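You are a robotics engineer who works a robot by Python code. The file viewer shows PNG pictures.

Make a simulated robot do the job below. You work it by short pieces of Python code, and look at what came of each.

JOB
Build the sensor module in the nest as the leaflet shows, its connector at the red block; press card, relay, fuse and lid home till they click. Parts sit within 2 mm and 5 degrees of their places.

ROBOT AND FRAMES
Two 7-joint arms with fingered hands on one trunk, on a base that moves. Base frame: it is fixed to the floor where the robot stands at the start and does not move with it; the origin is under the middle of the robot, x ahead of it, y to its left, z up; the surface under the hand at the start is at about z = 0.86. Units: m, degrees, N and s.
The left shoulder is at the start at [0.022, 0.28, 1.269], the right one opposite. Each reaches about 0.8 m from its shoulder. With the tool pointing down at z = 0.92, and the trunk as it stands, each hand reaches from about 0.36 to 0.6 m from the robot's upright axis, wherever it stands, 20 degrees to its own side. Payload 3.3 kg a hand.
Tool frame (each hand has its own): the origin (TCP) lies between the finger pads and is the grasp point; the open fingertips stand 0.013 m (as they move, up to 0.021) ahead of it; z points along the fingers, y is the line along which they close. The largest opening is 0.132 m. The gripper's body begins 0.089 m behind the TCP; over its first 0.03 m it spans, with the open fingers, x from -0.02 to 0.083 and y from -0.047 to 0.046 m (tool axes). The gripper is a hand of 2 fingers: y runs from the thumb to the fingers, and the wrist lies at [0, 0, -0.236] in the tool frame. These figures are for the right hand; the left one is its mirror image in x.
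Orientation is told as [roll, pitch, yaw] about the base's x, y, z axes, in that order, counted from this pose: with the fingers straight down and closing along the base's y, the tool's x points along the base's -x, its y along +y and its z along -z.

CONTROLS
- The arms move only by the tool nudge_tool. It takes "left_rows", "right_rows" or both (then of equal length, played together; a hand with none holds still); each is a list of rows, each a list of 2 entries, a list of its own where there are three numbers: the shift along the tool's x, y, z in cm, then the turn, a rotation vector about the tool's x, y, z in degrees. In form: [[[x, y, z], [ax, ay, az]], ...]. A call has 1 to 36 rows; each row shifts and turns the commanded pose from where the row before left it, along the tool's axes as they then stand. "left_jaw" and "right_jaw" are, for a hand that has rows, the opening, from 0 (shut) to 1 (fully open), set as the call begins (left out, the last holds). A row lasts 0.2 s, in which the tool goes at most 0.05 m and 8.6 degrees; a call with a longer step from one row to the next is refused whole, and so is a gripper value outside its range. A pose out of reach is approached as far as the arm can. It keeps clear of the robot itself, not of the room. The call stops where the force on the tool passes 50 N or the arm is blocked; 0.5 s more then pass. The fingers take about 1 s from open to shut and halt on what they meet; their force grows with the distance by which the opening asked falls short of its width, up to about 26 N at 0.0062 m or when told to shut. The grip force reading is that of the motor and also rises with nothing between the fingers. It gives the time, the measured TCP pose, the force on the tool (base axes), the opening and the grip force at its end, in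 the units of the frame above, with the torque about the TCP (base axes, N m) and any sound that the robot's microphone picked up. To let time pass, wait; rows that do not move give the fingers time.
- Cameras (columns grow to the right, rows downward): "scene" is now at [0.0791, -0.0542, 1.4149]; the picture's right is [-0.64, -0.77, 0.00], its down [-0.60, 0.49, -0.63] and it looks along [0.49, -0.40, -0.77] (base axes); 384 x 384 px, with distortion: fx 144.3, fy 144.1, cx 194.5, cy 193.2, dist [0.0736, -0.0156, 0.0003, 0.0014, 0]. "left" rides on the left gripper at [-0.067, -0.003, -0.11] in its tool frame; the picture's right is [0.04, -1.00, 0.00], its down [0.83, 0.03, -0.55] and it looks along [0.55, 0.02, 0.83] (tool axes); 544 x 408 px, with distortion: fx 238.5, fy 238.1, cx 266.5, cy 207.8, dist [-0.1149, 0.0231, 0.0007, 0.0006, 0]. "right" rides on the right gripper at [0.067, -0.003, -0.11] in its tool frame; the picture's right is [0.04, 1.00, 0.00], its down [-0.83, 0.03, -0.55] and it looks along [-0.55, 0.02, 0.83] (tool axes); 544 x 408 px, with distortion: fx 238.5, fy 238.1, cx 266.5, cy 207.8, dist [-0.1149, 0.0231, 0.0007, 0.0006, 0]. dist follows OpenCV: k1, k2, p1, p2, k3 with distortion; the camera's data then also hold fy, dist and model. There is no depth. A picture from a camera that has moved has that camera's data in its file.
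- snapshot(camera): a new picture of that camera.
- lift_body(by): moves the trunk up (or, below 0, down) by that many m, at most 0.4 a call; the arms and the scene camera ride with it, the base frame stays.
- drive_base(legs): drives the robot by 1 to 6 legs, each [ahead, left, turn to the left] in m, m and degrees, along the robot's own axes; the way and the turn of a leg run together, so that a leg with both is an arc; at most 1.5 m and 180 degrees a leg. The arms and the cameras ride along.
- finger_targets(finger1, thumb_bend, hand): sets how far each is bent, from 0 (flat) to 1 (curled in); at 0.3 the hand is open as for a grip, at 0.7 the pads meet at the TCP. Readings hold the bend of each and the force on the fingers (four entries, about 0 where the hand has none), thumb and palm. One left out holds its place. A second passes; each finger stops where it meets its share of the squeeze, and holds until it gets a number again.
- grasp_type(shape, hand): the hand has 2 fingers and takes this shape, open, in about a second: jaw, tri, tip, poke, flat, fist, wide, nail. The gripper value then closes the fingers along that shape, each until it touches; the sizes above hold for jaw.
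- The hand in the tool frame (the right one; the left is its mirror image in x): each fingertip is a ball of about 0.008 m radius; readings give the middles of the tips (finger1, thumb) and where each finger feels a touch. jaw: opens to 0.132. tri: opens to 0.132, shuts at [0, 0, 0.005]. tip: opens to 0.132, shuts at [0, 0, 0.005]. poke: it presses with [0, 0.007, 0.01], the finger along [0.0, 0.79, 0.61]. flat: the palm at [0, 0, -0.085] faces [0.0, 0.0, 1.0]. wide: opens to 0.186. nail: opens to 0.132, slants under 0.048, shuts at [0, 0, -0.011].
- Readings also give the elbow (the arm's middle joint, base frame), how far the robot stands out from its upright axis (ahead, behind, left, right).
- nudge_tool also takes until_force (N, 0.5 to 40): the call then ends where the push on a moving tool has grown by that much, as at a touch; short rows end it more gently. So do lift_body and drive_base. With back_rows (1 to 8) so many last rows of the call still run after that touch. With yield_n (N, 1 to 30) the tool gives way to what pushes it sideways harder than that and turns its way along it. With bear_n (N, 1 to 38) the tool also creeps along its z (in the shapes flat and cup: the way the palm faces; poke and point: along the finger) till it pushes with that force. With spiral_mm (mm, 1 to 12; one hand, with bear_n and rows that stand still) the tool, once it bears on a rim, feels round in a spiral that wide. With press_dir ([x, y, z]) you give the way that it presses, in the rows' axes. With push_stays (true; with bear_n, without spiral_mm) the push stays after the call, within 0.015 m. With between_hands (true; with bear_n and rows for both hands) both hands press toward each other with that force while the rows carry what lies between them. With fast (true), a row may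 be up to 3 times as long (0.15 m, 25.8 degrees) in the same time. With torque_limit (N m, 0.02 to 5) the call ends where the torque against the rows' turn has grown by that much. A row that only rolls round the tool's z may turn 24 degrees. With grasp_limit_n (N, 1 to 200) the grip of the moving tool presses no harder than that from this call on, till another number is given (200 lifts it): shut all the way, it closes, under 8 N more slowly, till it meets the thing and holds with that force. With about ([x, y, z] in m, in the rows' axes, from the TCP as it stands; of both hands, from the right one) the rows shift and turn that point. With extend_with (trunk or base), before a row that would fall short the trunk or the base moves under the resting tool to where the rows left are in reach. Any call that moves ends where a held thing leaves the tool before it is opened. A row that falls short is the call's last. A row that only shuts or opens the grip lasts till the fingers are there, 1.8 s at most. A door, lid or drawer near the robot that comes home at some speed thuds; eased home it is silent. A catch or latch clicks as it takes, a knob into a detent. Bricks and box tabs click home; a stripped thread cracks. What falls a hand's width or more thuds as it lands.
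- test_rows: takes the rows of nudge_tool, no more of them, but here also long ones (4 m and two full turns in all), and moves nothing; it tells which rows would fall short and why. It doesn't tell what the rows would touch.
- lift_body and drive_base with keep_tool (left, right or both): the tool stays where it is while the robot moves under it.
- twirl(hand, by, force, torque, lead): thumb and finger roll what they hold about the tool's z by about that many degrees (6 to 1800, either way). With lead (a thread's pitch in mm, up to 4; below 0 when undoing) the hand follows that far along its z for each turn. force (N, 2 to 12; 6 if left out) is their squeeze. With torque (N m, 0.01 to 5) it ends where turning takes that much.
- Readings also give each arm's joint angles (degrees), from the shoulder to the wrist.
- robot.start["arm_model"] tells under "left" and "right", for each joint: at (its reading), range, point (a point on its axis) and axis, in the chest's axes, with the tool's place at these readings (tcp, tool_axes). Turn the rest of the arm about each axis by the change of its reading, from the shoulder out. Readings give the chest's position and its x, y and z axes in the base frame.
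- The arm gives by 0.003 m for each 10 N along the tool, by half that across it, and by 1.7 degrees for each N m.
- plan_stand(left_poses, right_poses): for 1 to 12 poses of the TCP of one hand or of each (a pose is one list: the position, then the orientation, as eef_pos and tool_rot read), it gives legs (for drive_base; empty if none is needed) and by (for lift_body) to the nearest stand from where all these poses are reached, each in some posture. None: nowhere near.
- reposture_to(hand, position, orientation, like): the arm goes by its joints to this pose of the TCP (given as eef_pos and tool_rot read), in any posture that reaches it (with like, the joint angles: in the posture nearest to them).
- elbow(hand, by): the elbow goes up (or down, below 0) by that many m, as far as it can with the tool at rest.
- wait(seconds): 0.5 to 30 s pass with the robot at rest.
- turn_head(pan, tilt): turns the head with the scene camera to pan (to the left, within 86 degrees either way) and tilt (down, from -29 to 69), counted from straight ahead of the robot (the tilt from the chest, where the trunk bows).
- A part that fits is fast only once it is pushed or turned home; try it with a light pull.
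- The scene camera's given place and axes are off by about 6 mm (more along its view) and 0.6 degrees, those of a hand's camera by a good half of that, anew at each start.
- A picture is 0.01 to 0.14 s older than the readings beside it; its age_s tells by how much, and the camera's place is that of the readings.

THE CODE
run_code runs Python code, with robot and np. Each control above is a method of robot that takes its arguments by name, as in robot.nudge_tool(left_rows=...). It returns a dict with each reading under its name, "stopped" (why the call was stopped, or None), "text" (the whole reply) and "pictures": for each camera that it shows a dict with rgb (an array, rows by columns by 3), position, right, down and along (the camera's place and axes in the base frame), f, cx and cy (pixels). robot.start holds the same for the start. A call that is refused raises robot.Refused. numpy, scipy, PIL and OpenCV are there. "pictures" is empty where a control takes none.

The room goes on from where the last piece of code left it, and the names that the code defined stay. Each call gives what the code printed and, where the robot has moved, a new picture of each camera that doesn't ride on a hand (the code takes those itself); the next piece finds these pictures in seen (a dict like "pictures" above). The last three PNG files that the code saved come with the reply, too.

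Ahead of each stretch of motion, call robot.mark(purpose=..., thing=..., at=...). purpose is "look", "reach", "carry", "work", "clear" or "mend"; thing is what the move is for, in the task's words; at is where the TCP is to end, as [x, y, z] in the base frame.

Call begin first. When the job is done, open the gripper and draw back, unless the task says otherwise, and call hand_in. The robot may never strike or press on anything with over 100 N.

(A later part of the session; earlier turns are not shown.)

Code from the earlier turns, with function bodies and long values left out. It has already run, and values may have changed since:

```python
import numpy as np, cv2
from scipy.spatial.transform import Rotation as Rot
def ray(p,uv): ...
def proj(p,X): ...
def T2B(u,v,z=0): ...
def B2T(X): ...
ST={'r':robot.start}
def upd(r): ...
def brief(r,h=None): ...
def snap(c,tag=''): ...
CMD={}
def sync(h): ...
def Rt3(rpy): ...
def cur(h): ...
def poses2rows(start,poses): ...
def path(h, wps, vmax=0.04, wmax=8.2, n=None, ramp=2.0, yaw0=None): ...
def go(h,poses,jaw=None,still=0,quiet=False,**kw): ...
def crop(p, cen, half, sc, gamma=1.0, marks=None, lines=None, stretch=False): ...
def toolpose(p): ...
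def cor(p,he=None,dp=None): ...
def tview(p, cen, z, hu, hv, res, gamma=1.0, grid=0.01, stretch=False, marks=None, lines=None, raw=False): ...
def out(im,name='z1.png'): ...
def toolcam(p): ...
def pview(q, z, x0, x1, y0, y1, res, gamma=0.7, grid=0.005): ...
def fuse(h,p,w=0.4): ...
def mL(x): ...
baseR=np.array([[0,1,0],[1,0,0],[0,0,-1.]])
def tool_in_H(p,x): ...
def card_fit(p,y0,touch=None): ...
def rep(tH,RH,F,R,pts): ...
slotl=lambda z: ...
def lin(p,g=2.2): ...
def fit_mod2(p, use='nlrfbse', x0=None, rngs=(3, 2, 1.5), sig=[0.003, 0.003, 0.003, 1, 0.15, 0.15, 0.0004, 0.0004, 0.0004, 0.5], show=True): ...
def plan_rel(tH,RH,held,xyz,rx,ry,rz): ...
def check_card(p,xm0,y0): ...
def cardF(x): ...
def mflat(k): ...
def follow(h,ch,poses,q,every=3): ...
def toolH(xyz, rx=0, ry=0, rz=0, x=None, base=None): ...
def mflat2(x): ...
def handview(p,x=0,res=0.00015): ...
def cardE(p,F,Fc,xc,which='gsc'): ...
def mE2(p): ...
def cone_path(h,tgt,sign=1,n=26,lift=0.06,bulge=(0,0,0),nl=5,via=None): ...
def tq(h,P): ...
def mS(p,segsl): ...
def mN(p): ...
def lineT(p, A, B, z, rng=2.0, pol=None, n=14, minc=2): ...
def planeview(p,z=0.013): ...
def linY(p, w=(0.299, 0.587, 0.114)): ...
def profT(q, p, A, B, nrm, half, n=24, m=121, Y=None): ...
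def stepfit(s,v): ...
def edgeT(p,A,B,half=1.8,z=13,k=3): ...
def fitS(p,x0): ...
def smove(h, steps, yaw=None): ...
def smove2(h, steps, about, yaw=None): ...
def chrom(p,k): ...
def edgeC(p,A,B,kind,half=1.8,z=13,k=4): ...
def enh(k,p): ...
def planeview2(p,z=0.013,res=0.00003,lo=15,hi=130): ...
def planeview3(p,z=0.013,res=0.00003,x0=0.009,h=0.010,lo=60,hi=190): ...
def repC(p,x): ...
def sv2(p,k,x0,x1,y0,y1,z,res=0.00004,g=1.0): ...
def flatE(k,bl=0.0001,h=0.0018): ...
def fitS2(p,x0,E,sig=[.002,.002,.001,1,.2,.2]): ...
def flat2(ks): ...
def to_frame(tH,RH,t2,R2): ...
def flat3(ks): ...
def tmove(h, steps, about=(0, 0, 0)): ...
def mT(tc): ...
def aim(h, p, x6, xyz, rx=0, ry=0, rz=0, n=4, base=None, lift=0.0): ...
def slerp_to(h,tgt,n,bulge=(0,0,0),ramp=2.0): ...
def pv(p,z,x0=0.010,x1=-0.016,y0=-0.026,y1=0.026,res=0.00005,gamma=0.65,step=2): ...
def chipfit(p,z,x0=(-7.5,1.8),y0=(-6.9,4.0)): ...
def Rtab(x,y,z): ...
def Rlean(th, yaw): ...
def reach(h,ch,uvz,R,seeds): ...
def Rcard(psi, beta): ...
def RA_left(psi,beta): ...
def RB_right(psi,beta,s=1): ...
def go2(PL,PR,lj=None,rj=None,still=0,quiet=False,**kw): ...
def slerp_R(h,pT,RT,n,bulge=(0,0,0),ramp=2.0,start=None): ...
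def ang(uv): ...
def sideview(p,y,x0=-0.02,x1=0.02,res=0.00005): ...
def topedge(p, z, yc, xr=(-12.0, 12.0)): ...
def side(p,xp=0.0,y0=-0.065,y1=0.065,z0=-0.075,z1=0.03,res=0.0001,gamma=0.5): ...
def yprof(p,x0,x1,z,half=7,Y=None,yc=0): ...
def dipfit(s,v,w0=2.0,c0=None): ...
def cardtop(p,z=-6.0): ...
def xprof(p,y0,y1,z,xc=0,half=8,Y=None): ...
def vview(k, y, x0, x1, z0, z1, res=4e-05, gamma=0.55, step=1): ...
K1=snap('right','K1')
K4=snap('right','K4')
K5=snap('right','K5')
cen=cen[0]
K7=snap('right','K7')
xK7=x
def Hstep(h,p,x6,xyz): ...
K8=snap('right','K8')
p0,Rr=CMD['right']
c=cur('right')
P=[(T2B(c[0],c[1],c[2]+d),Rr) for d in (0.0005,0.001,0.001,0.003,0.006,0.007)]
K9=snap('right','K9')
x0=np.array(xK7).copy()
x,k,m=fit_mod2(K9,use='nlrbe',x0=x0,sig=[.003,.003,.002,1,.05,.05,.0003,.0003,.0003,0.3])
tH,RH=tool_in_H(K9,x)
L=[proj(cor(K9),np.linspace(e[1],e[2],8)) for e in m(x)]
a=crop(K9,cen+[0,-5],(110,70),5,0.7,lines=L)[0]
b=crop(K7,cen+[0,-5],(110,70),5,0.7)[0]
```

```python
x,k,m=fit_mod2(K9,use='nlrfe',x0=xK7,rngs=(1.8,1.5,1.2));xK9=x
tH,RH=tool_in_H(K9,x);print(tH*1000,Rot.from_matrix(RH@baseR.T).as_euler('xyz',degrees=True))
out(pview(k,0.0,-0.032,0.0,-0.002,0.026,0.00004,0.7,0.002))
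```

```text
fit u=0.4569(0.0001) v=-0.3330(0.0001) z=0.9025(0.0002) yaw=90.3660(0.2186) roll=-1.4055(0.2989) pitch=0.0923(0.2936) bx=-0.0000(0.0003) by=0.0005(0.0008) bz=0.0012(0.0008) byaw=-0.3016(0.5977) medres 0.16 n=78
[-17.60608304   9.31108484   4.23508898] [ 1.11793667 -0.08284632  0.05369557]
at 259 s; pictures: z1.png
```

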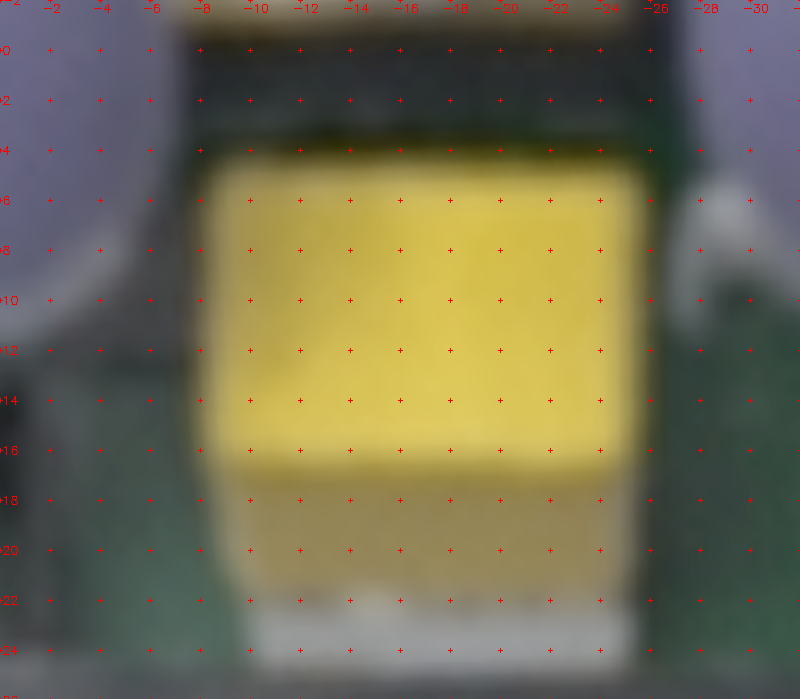

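```python
fuse('right',K9)
x=xK9.copy();x[4]=0;x[5]=0
P=[Hstep('right',K9,x,q) for q in ([-17.2,9.2,4.0],[-16.6,9.0,3.0],[-16.3,8.9,1.5],[-16.3,8.9,-1.0],[-16.3,8.9,-2.5])]
r=go('right',P,jaw=0.02)
r=go('right',[],still=8,bear_n=5)
print(r['right_fingertips'],r.get('right_finger_forces'))
```

```text
act [0.4477, -0.3516, 0.9067, -0.1133, -0.2263, 0.4765] diff [-0.4, 0.2, 0.7, 0.1, -0.0, -0.0]
t=260.8 stop=None
 right T[ 0.4486 -0.3495  0.9001] rpy[-0.1 -0.2  0.5] F[-0.2 -0.1  0.3] M[-0.    0.01  0.03] w=0.0025 g=0.0 q=[ 110.   29. -117.  103.  -69.   12.   77.]
  right joints allow a turn about the tool's z of: [100.0, -260.0]
  cmd [ 0.4482 -0.3503  0.9002 -0.1133 -0.2263  0.4765]
t=262.7 stop=None
 right T[ 0.4487 -0.3494  0.8985] rpy[-0.2 -0.3  0.4] F[-0.2 -0.1  6.9] M[-0.15  0.    0.02] w=0.0025 g=0.2 q=[ 110.   29. -117.  103.  -69.   11.   77.]
  left_mean force: [-0.15, -0.29, 0.15]
  right_mean force: [-0.09, 0.04, 3.85]
  right_touch: [[0.0003, 0.0082, -0.0031], [0.0004, -0.0228, -0.0075]]
  right joints allow a turn about the tool's z of: [100.0, -260.0]
  heard: snap
  cmd [ 0.4487 -0.3494  0.8985 -0.2    -0.3     0.4   ]
[[0.0002, 0.0096, -0.0112], [0.0002, -0.0095, -0.012]] None
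at 263 s; pictures: scene
```

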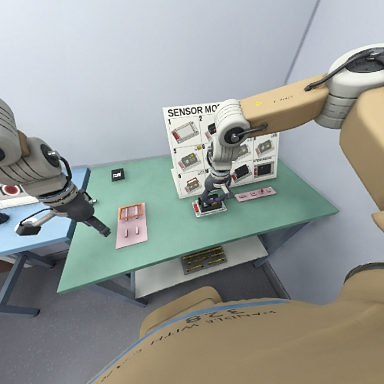

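```python
K10=snap('right','K10')
x,k,m=fit_mod2(K10,use='nlrf',x0=xK7,rngs=(2.5,1.5,1.2),sig=[.003,.003,.003,1,.05,.05,.0003,.0003,.0003,0.3]);xK10=x
tH,RH=tool_in_H(K10,x);print(tH*1000,Rot.from_matrix(RH@baseR.T).as_euler('xyz',degrees=True), B2T(toolpose(K10)[0]))
L=[proj(cor(K10),np.linspace(e[1],e[2],8)) for e in m(x)]
out(crop(K10,cen+[0,-5],(130,70),5,0.7,lines=L)[0])
print(ST['r']['text'])
```

```text
fit u=0.4550(0.0001) v=-0.3344(0.0001) z=0.9046(0.0002) yaw=90.7286(0.2065) roll=-0.1281(0.0928) pitch=0.0259(0.1032) bx=0.0001(0.0006) by=0.0005(0.0006) bz=0.0012(0.0006) byaw=-0.3759(0.6000) medres 0.21 n=75
[-14.85456949   7.76964392  -6.23556444] [-0.28869717  0.18330482 -0.25844497] [ 0.44743859 -0.34938887  0.89838168]
time_s: 262.7
left_eef_pos: [0.4029, -0.0782, 0.9555]
left_tool_rot: [0.0, 0.4, 119.5]
left_force: [0.4, -0.6, 0.5]
left_mean force: [-0.15, -0.29, 0.15]
left_moment: [0.0, -0.01, 0.01]
left_width: 0.0323
left_finger_force: 0.0
left_shape: nail
left_bend: [0.64, 0.48]
left_finger forces: [0.0, 0.0, 0.0, 0.0, 0.0, 0.0]
left_fingertips: [[0.0004, 0.0252, -0.0099], [0.0004, -0.0261, -0.0103]]
left_joint angles: [115.4, 13.5, -111.5, 97.4, -71.1, 20.7, 32.4]
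left_elbow: [0.3327, 0.1135, 1.3072]
right_eef_pos: [0.339, -0.4566, 0.8985]
right_tool_rot: [-0.2, -0.3, -15.1]
right_force: [-0.2, 0.0, 6.9]
right_mean force: [-0.09, 0.04, 3.85]
right_moment: [-0.14, 0.04, 0.02]
right_width: 0.0025
right_finger_force: 0.2
right_shape: nail
right_bend: [0.74, 0.87]
right_finger forces: [0.7, 0.0, 0.0, 0.1, 5.9, 0.0]
right_fingertips: [[0.0002, 0.0096, -0.0112], [0.0002, -0.0095, -0.012]]
right_touch: [[0.0003, 0.0082, -0.0031], [0.0004, -0.0228, -0.0075]]
right_joint angles: [109.6, 28.7, -117.2, 102.6, -68.9, 11.1, 77.3]
right_elbow: [0.1965, -0.592, 1.2716]
right joints allow a turn about the tool's z of: [100.0, -260.0]
trunk travel left (down, up): [-0.481, 0.28]
robot x, y, heading: [-0.0117, -0.1523, -10.1]
stands out: [0.46, 0.3, 0.385, 0.468]
chest position: [-0.0038, -0.1541, 1.1977]
chest axes: [[0.9846, -0.1726, -0.0282], [0.1726, 0.985, 0.0002], [0.0277, -0.005, 0.9996]]
head pan, tilt: [-21.9, 48.1]
heard: snap
at 263 s; pictures: z1.png
```

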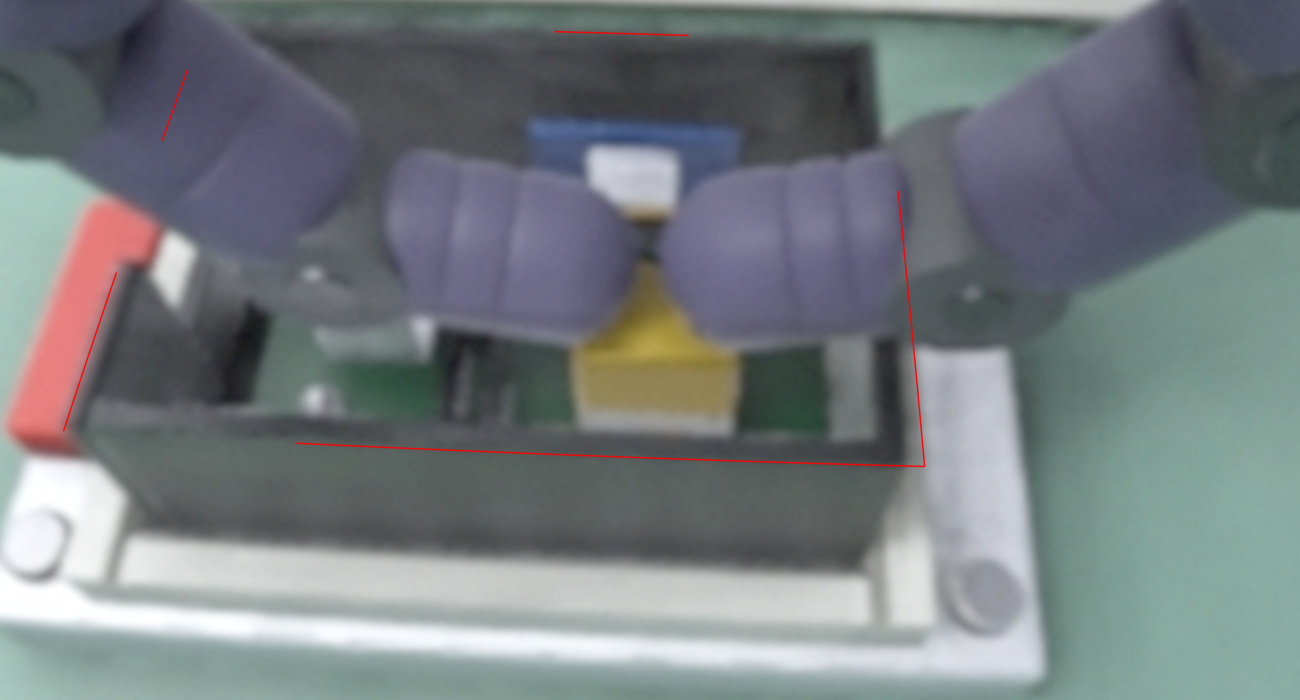

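```python
x0=np.array(xK7).copy()
L=[proj(cor(K10),np.linspace(e[1],e[2],8)) for e in m(x0)]
out(crop(K10,cen+[0,-5],(130,70),5,0.7,lines=L)[0])
```

```text
at 263 s; pictures: z1.png
```

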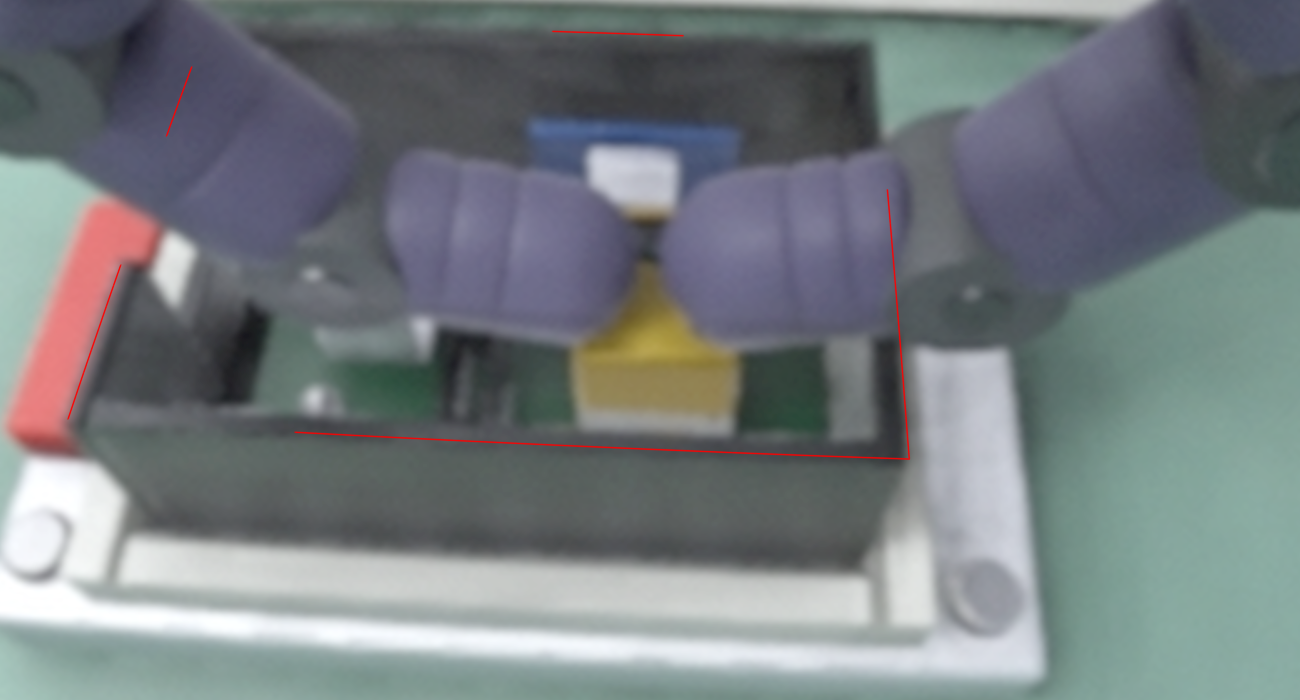

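```python
x0=np.array(xK7).copy();x0[0]-=0.0008;x0[1]+=0.0003
x,k,m=fit_mod2(K10,use='nlr',x0=x0,rngs=(1.3,1.0,1.0),sig=[.002,.002,.001,1,.05,.05,.0003,.0003,.0003,0.3]);xK10=x
tH,RH=tool_in_H(K10,x);print(tH*1000)
x9,k9,_=fit_mod2(K9,use='nlr',x0=xK7+np.r_[0,0.0005,np.zeros(8)],rngs=(1.3,1.0,1.0),sig=[.002,.002,.001,1,.05,.05,.0003,.0003,.0003,0.3])
print(tool_in_H(K9,x9)[0]*1000)
out(np.hstack([pview(k9,0.0,-0.030,-0.004,0.002,0.030,0.00004,0.7,0.002),pview(k,0.0,-0.030,-0.004,0.002,0.030,0.00004,0.7,0.002)]))
```

```text
fit u=0.4559(0.0001) v=-0.3335(0.0001) z=0.9029(0.0002) yaw=90.4908(0.2266) roll=-0.1357(0.1001) pitch=0.0402(0.0999) bx=0.0001(0.0006) by=0.0005(0.0006) bz=0.0012(0.0006) byaw=-0.3759(0.6000) medres 0.19 n=62
[-15.85050044   8.60688425  -4.45973841]
fit u=0.4568(0.0001) v=-0.3330(0.0001) z=0.9021(0.0002) yaw=90.4868(0.2217) roll=-0.1338(0.0999) pitch=0.0447(0.0998) bx=0.0001(0.0006) by=0.0005(0.0006) bz=0.0012(0.0006) byaw=-0.3759(0.6000) medres 0.17 n=59
[-17.61833133   9.31754705   4.45201794]
at 263 s; pictures: z1.png
```

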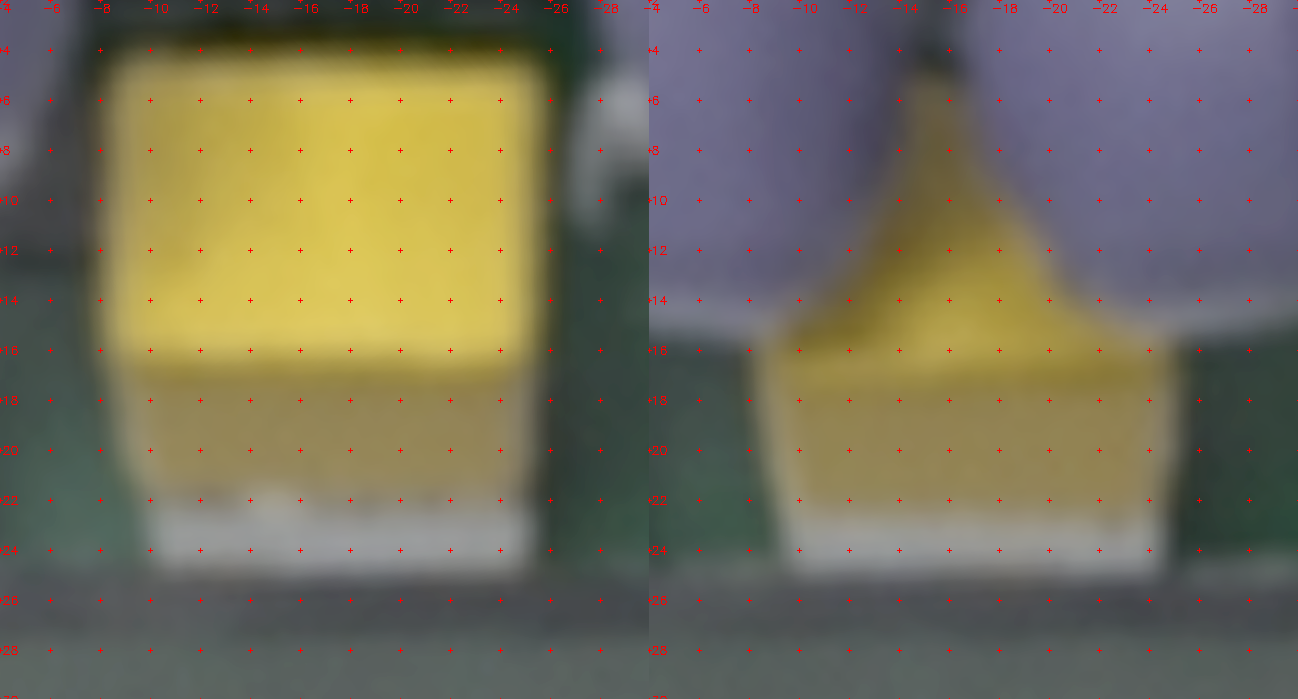

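```python
sync('right')
c=cur('right')
P=path('right',[[c[0],c[1],0.915,0],[0.452,-0.39,0.935,15],[0.464,-0.53,0.93,75],[0.4663,-0.5775,0.912,90],[0.4663,-0.5784,0.897,90]],vmax=0.035,ramp=2)
print(len(P))
P2=P+[(T2B(0.4663,-0.5784,0.88),Rt3([0,0,90])),(T2B(0.4663,-0.5784,0.93),Rt3([0,0,90])),(T2B(0.4455,-0.329,0.93),Rt3([0,0,90])),(T2B(0.4455,-0.329,0.895),Rt3([0,0,90]))]
print(robot.test_rows(right_rows=poses2rows(CMD['right'],P2))['text'][:900])
```

```text
15
every row is in reach
right fingertips at the last pose, as now bent (base frame): [[0.333, -0.434, 0.903], [0.35, -0.439, 0.904]]
at 263 s; pictures: scene
```

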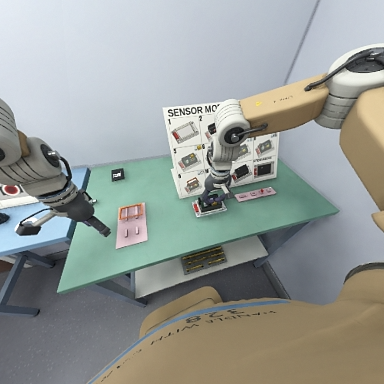

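```python
robot.mark(purpose='reach',thing='fuse',at=list(T2B(0.4663,-0.5784,0.883)))
P=path('right',[[c[0],c[1],0.915,0],[0.452,-0.39,0.935,15],[0.464,-0.53,0.93,75],[0.4663,-0.5775,0.908,90],[0.4663,-0.5784,0.894,90]],vmax=0.035,ramp=2)
r=go('right',P,jaw=0.085,still=1)
print(r['right_fingertips'])
K11=snap('right','K11')
out(crop(K11,cen+[0,-5],(110,80),5,0.7)[0])
out(crop(K11,cen+[0,-10],(36,36),12,0.7)[0],'z2.png')
```

```text
t=266.8 stop=None
 right T[ 0.4667 -0.5785  0.8903] rpy[ 0.1 -0.2 90. ] F[ 0.6  0.5 -0.1] M[-0.03  0.   -0.01] w=0.0113 g=0.1 q=[ 116.   55. -132.   88.  -69.   14.  -54.]
  right joints allow a turn about the tool's z of: [230.0, -120.0]
  cmd [ 0.4663 -0.5784  0.894   0.      0.     90.    ]
[[0.0, 0.0138, -0.0097], [0.0007, -0.0136, -0.0109]]
at 267 s; pictures: scene, z1.png, z2.png
```

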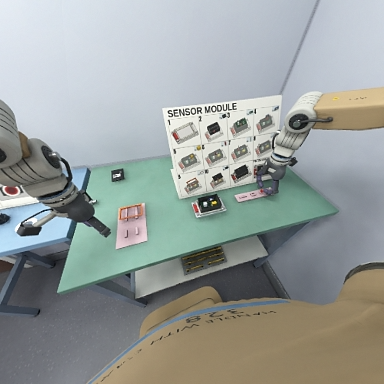

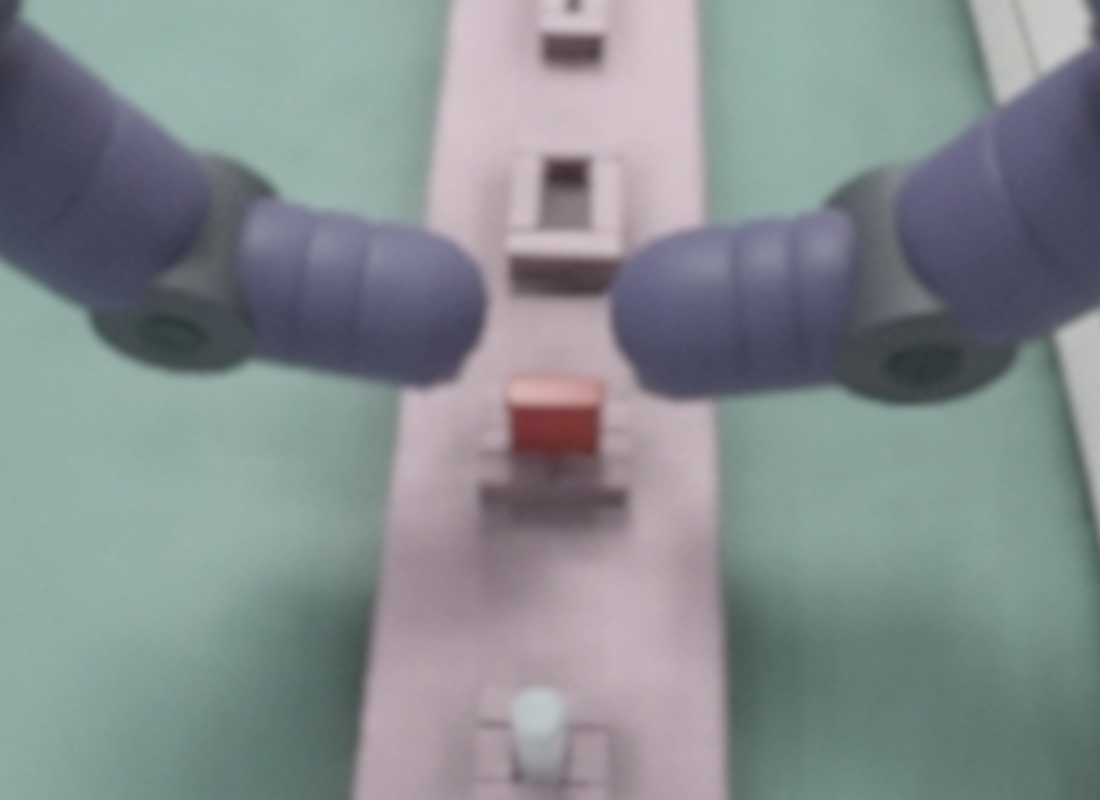

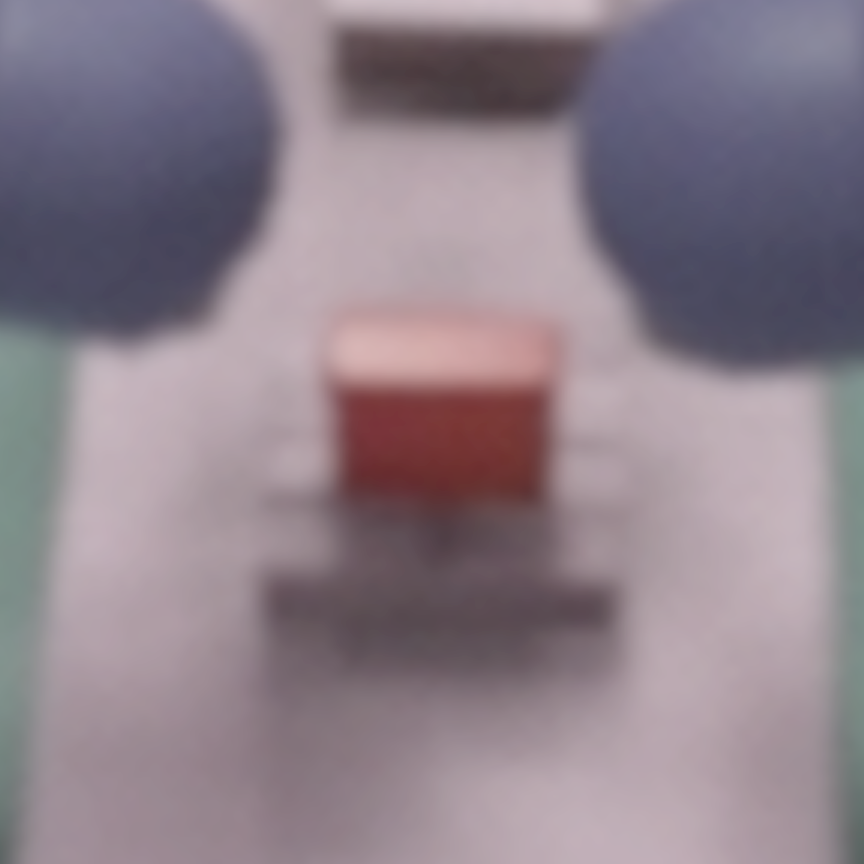

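```python
fuse('right',K11,w=0)
for p in (K11,K5,K4): print(B2T(toolpose(p)[0]).round(4),B2T(p['tcp']).round(4))
ims=[]
for z in (0.885,0.887,0.889):
    ims.append(np.vstack([tview(p,(0.4663,-0.5784),z,0.012,0.010,0.00005,0.7,0.002) for p in (K11,K1)]))
out(np.hstack(ims))
```

```text
act [0.4655, -0.5783, 0.8905, 0.1154, -0.1851, 89.9877] diff [-0.8, 0.1, -3.5, 0.1, -0.2, -0.0]
[ 0.4643 -0.5781  0.8907] [ 0.4667 -0.5785  0.8903]
[ 0.4665 -0.5427  0.8915] [ 0.4668 -0.5426  0.8908]
[ 0.4651 -0.5413  0.8841] [ 0.4659 -0.5421  0.883 ]
at 267 s; pictures: z1.png
```

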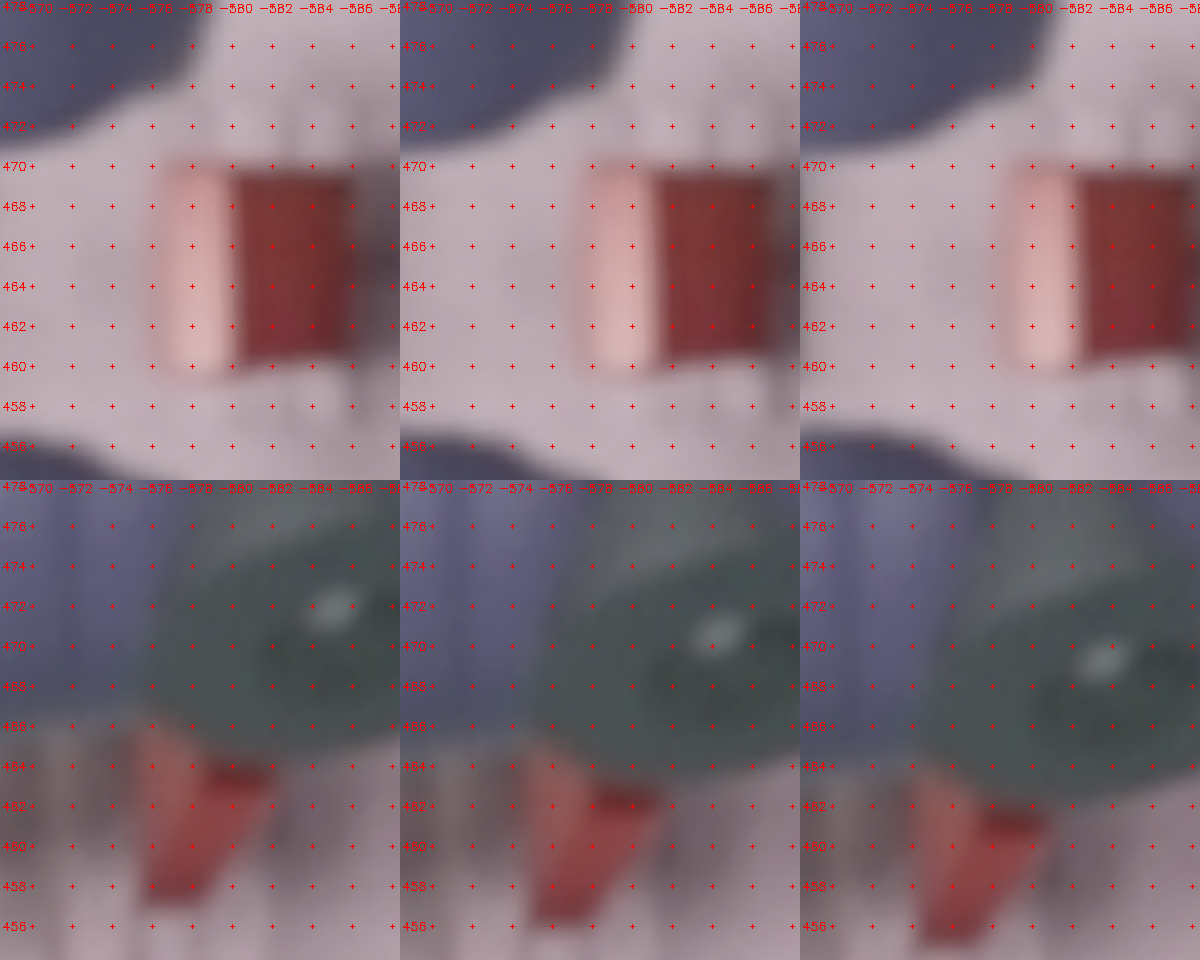

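```python
im,f=crop(K11,cen+[0,-10],(36,36),12,0.7)
tc=toolcam(K11)
def hitz(tc,uv,z):
    d=ray(tc,np.array([uv],float))[0];return tc['position']+d*(z-tc['position'][2])/d[2]
def hitx(tc,uv,x):
    d=ray(tc,np.array([uv],float))[0];return tc['position']+d*(x-tc['position'][0])/d[0]
for zt in (0.0175,0.0185,0.0195):
    s0=hitz(tc,f(440,441),zt);s1=hitz(tc,f(440,499),zt);o=hitz(tc,f(440,580),zt);ob=hitx(tc,f(440,627),o[0]);oL=hitz(tc,f(262,578),zt);oR=hitz(tc,f(620,588),zt)
    xc=(s0[0]+s1[0])/2
    t0=hitx(tc,f(443,351),xc);z=t0[2]
    e=[hitz(tc,f(*q),z) for q in ((443,316),(443,386),(326,350),(562,355))]
    bb=hitx(tc,f(443,499),e[1][0])
    print(zt,'slot',s0[0].round(4),s1[0].round(4),'outer',o[0].round(4),'h',(ob[2]-zt).round(4),'y',oL[1].round(4),oR[1].round(4),'top',t0.round(4),[q.round(4)[:2].tolist() for q in e],'bodybot',bb[2].round(4))
# relay pocket
im2,f2=crop(K11,cen+[0,-5],(110,80),5,0.7)
for zt in (0.0175,0.0185,0.0195):
    print([hitz(tc,f2(*q),zt).round(4)[:2].tolist() for q in ((568,157),(568,232),(568,257),(508,250),(625,255),(543,200),(592,200))])
```

```text
0.0175 slot -0.0014 0.0018 outer 0.0062 h 0.0055 y 0.008 -0.0093 top [ 0.0002 -0.0005  0.0057] [[-0.0017, -0.0004], [0.0021, -0.0006], [0.0004, 0.0049], [0.0002, -0.006]] bodybot 0.017
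0.0185 slot -0.0019 0.0013 outer 0.0058 h 0.0055 y 0.0081 -0.0094 top [-0.0003 -0.0005  0.0066] [[-0.0022, -0.0004], [0.0016, -0.0005], [-0.0001, 0.005], [-0.0003, -0.006]] bodybot 0.018
0.0195 slot -0.0025 0.0008 outer 0.0053 h 0.0055 y 0.0082 -0.0094 top [-0.0008 -0.0004  0.0075] [[-0.0027, -0.0004], [0.0011, -0.0005], [-0.0006, 0.005], [-0.0008, -0.006]] bodybot 0.019
[[-0.0444, -0.0006], [-0.0312, -0.001], [-0.027, -0.0012], [-0.0278, 0.0068], [-0.0276, -0.0087], [-0.0365, 0.0026], [-0.0368, -0.0041]]
[[-0.0453, -0.0005], [-0.0319, -0.001], [-0.0277, -0.0011], [-0.0286, 0.0069], [-0.0284, -0.0087], [-0.0373, 0.0026], [-0.0376, -0.0041]]
[[-0.0462, -0.0005], [-0.0327, -0.001], [-0.0285, -0.0011], [-0.0293, 0.007], [-0.0291, -0.0087], [-0.0381, 0.0027], [-0.0384, -0.0041]]
at 267 s; pictures: none, as the robot has not moved
```

```python
r=go('right',tmove('right',[[0.7,-0.3,2.0],[1.1,-0.5,5.5],[1.1,-0.5,8.5],[1.1,-0.5,9.5]]),still=1)
K12=snap('right','K12')
out(crop(K12,cen+[0,-3],(36,30),12,0.7)[0],'z2.png')
out(pv(K12,-0.0065,x0=0.014,x1=-0.008,y0=-0.014,y1=0.014,res=0.00004))
print(r['right_fingertips'])
```

```text
t=267.9 stop=None
 right T[ 0.4672 -0.5789  0.8817] rpy[ 0.2 -0.2 90. ] F[ 0.  -0.4  0.4] M[ 0.01 -0.03  0.01] w=0.0113 g=0.1 q=[ 114.   55. -132.   87.  -68.   14.  -54.]
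  right joints allow a turn about the tool's z of: [230.0, -120.0]
  cmd [ 0.466  -0.5794  0.881   0.1154 -0.1851 89.9877]
[[0.0, 0.0138, -0.0097], [0.0007, -0.0136, -0.0109]]
at 268 s; pictures: scene, z2.png, z1.png
```

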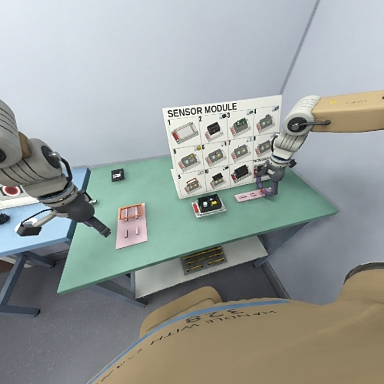

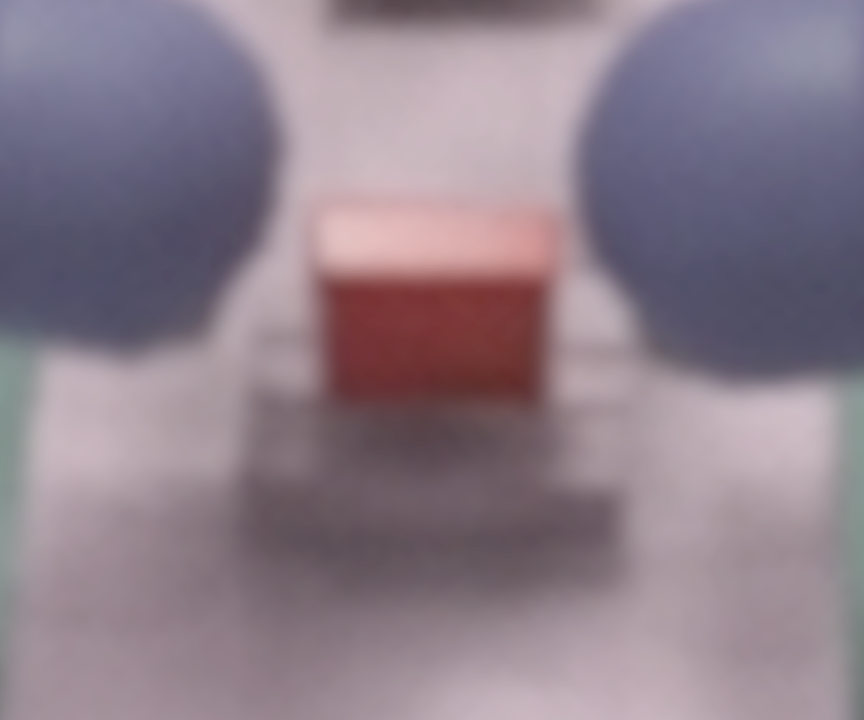

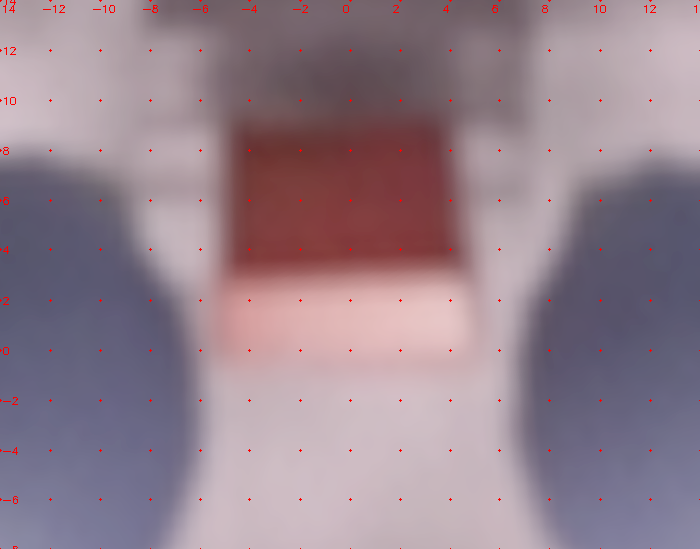

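```python
r=go('right',tmove('right',[[0.3,0,0.5],[0.3,0,0.7]]),jaw=0.0,grasp_limit_n=1.5,still=4)
print(r['right_fingertips'],r['right_finger forces'])
K13=snap('right','K13')
out(crop(K13,cen+[0,-3],(36,30),12,0.7)[0],'z2.png')
out(pv(K13,-0.006,x0=0.014,x1=-0.008,y0=-0.014,y1=0.014,res=0.00004))
```

```text
t=269.7 stop=None
 right T[ 0.4677 -0.5799  0.8818] rpy[ 0.1 -0.2 90. ] F[-0.6 -0.4  0.5] M[-0.    0.01 -0.01] w=0.0060 g=1.6 q=[ 114.   55. -132.   87.  -68.   14.  -55.]
  left_mean force: [0.04, 0.36, -0.33]
  right_mean force: [-0.39, 0.27, 0.82]
  right_touch: [[0.0005, 0.0051, -0.0051], [0.0006, -0.0061, -0.0038]]
  right joints allow a turn about the tool's z of: [230.0, -120.0]
  cmd [ 0.466  -0.5797  0.8803  0.1154 -0.1851 89.9877]
[[-0.0002, 0.0111, -0.0106], [0.0001, -0.0113, -0.0128]] [1.4, 0.0, 0.0, 0.0, 0.7, 0.1]
at 270 s; pictures: scene, z2.png, z1.png
```

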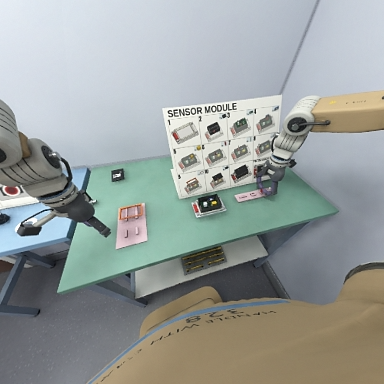

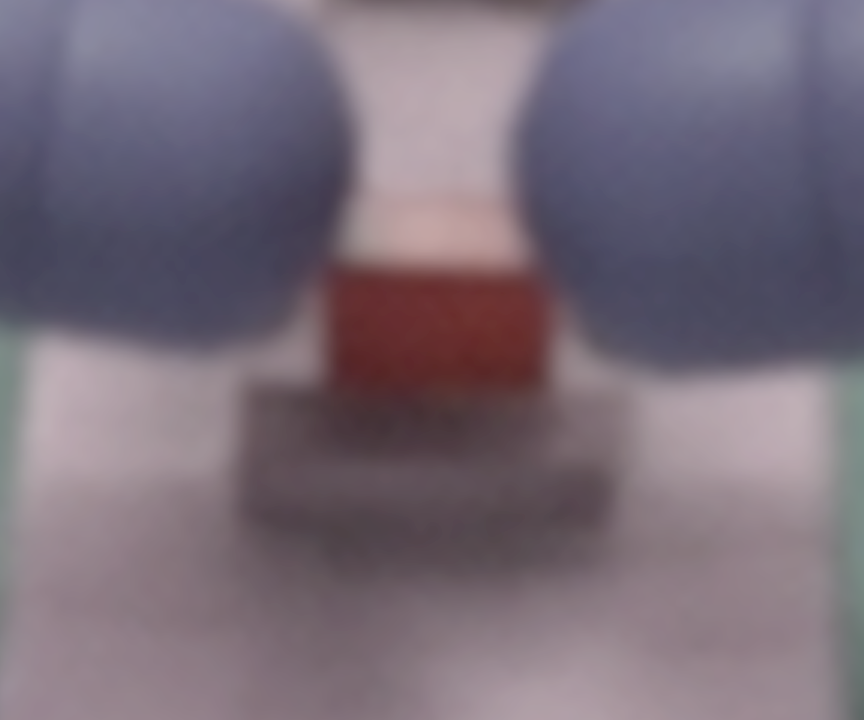

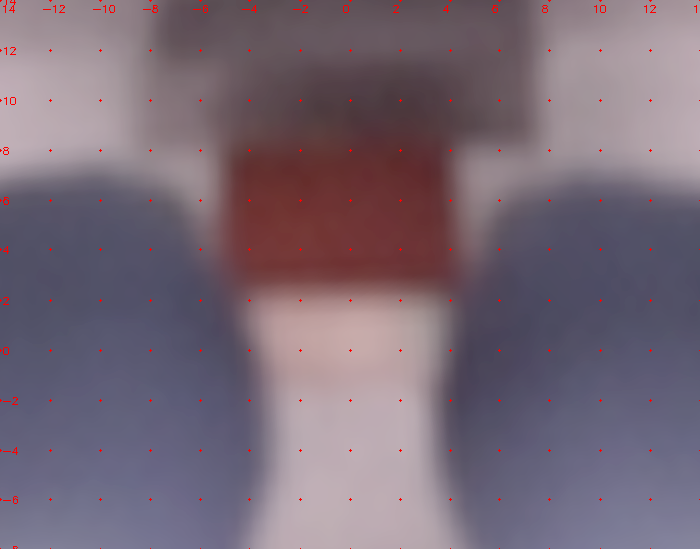

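```python
robot.mark(purpose='carry',thing='fuse',at=list(T2B(0.4455,-0.329,0.90)))
r=go('right',tmove('right',[[0,0,-1.0],[0,0,-2.5],[0,0,-4],[0,0,-5.5]]),still=2)
print(r['right_fingertips'],r['right_finger forces'])
K14=snap('right','K14')
out(crop(K14,cen+[0,-3],(36,30),12,0.7)[0],'z2.png')
out(np.hstack([pv(p,-0.006,x0=0.014,x1=-0.008,y0=-0.011,y1=0.011,res=0.00004) for p in (K13,K14)]))
```

```text
t=271.0 stop=None
 right T[ 0.4674 -0.5811  0.8858] rpy[ 0.1 -0.2 90. ] F[0.2 0.8 0.6] M[ 0.03 -0.04  0.02] w=0.0059 g=1.7 q=[ 115.   56. -132.   87.  -69.   14.  -55.]
  left_mean force: [-0.36, 0.49, -0.02]
  right_mean force: [-0.45, 0.09, 0.11]
  right_touch: [[-0.0006, 0.0053, -0.0044], [-0.0001, -0.006, -0.0042]]
  right joints allow a turn about the tool's z of: [230.0, -120.0]
  cmd [ 0.466  -0.5797  0.8858  0.1154 -0.1851 89.9877]
[[-0.0002, 0.0111, -0.0106], [0.0, -0.011, -0.0111]] [0.5, 0.0, 0.0, 0.1, 0.6, 0.0]
at 271 s; pictures: scene, z2.png, z1.png
```

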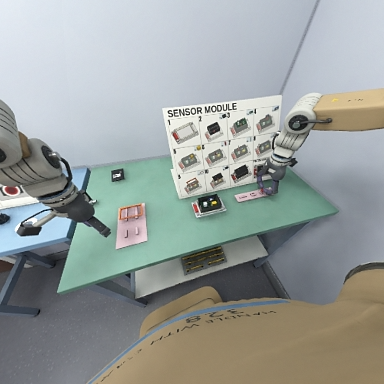

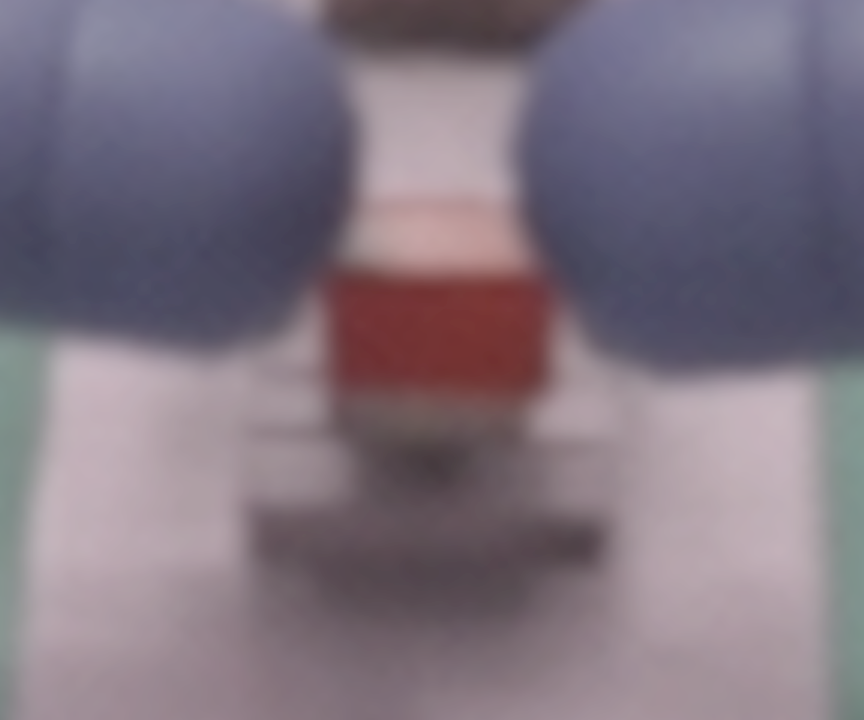

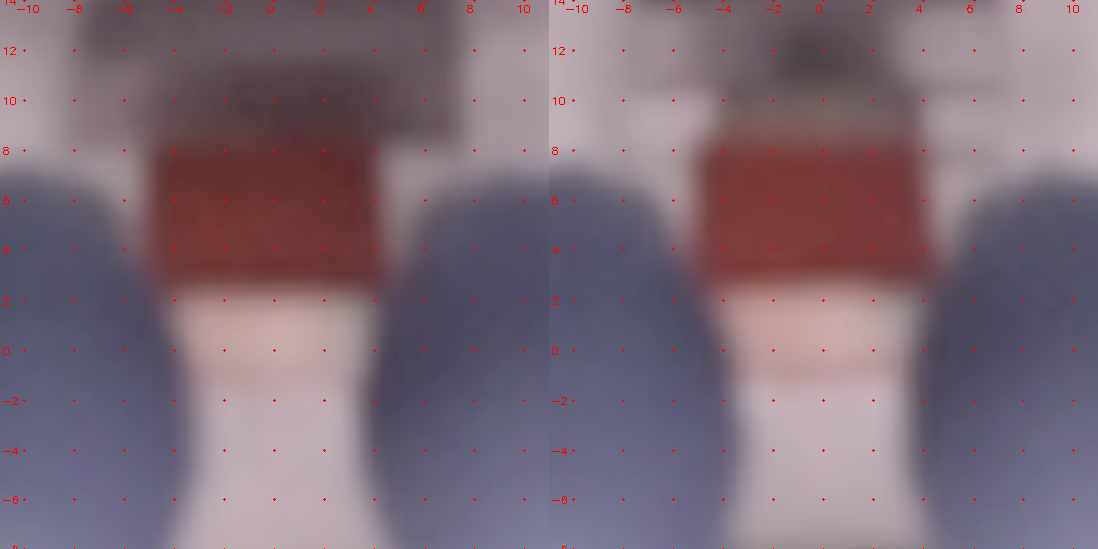

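```python
r=upd(robot.wait(seconds=1.5));brief(r,'right')
print(r['right_fingertips'],r['right_finger forces'])
K15=snap('right','K15')
out(np.hstack([pv(p,-0.006,x0=0.014,x1=-0.008,y0=-0.011,y1=0.011,res=0.00004) for p in (K14,K15)]))
for p in (K13,K14,K15):
    s,v=xprof(p,-2,2,-6,xc=2.5,half=2.2);print(stepfit(s-2.5,v)[0]+2.5,end=' ')
    s,v=xprof(p,-2,2,-6,xc=8.4,half=1.5);print(stepfit(s-8.4,v)[0]+8.4)
```

```text
t=272.5 stop=None
 right T[ 0.4663 -0.5806  0.8865] rpy[ 0.1 -0.2 90. ] F[0.1 0.1 0. ] M[-0.02 -0.03  0.01] w=0.0059 g=1.4 q=[ 115.   56. -132.   87.  -69.   14.  -55.]
  left_mean force: [-0.13, -0.13, 0.06]
  right_mean force: [-0.13, 0.13, 0.13]
  right_touch: [[-0.0008, 0.0049, -0.0036], [0.0003, -0.0063, -0.0044]]
[[-0.0002, 0.0111, -0.0106], [0.0, -0.011, -0.0111]] [0.6, 0.0, 0.0, 0.1, 0.6, 0.0]
1.8902373923144855 8.049259101634826
2.1979520171335274 8.255647267296503
2.2031604833881713 8.240083201544202
at 273 s; pictures: scene, z1.png
```

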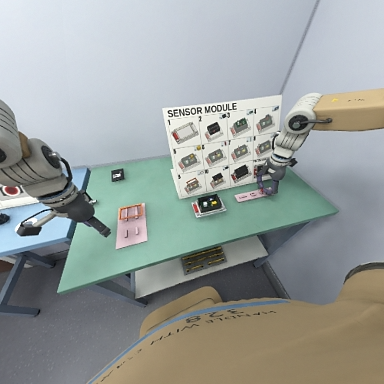

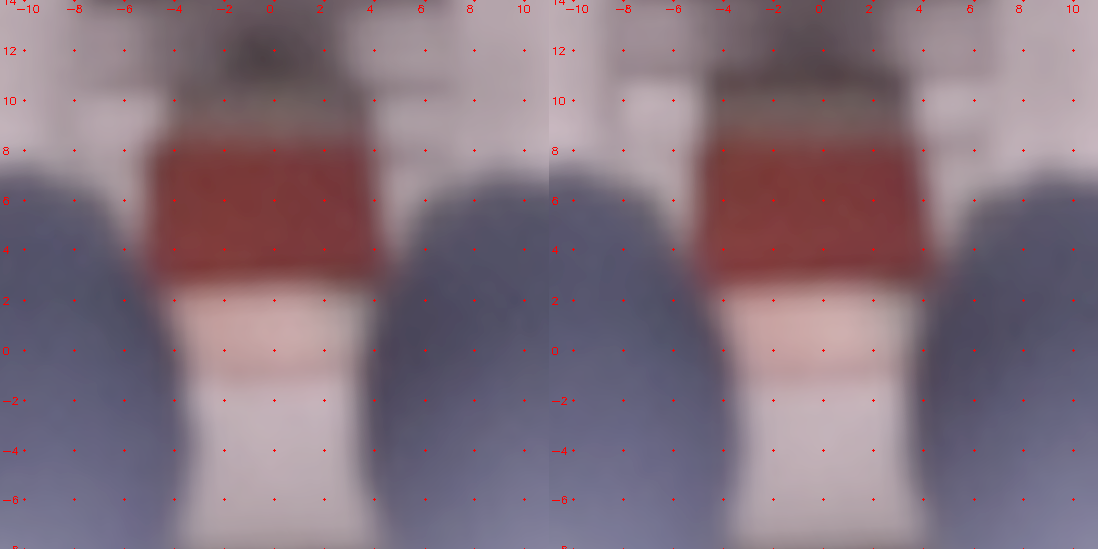

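```python
fuse('right',K15)
c=cur('right')
P=path('right',[[c[0],c[1],0.900,90],[0.464,-0.555,0.926,90],[0.450,-0.39,0.934,90],[0.4452,-0.335,0.924,90],[0.4450,-0.3292,0.9115,90.3]],vmax=0.021,ramp=3)
print(len(P))
r=go('right',P,still=1)
print(r['right_fingertips'],r['right_finger forces'])
K16=snap('right','K16')
out(crop(K16,cen+[0,-5],(110,90),5,0.7)[0])
out(crop(K16,cen+[0,-10],(36,36),12,0.6)[0],'z2.png')
```

```text
act [0.4659, -0.5804, 0.8862, 0.1047, -0.2013, 89.9929] diff [-0.1, -0.7, 0.4, -0.0, -0.0, 0.0]
17
t=277.0 stop=None
 right T[ 0.4453 -0.3297  0.9108] rpy[ 0.  -0.1 90. ] F[-0.6 -0.7 -0.3] M[-0.01  0.01 -0.03] w=0.0059 g=1.0 q=[ 112.   25. -118.  103.  -68.   14.   -9.]
  right_touch: [[-0.0008, 0.0047, -0.0042], [-0.0009, -0.0058, -0.0031]]
  right joints allow a turn about the tool's z of: [180.0, -170.0]
  cmd [ 0.445  -0.3292  0.9115  0.      0.     90.3   ]
[[-0.0002, 0.0111, -0.0106], [0.0, -0.011, -0.0111]] [0.6, 0.1, 0.1, 0.1, 0.6, 0.0]
at 277 s; pictures: scene, z1.png, z2.png
```

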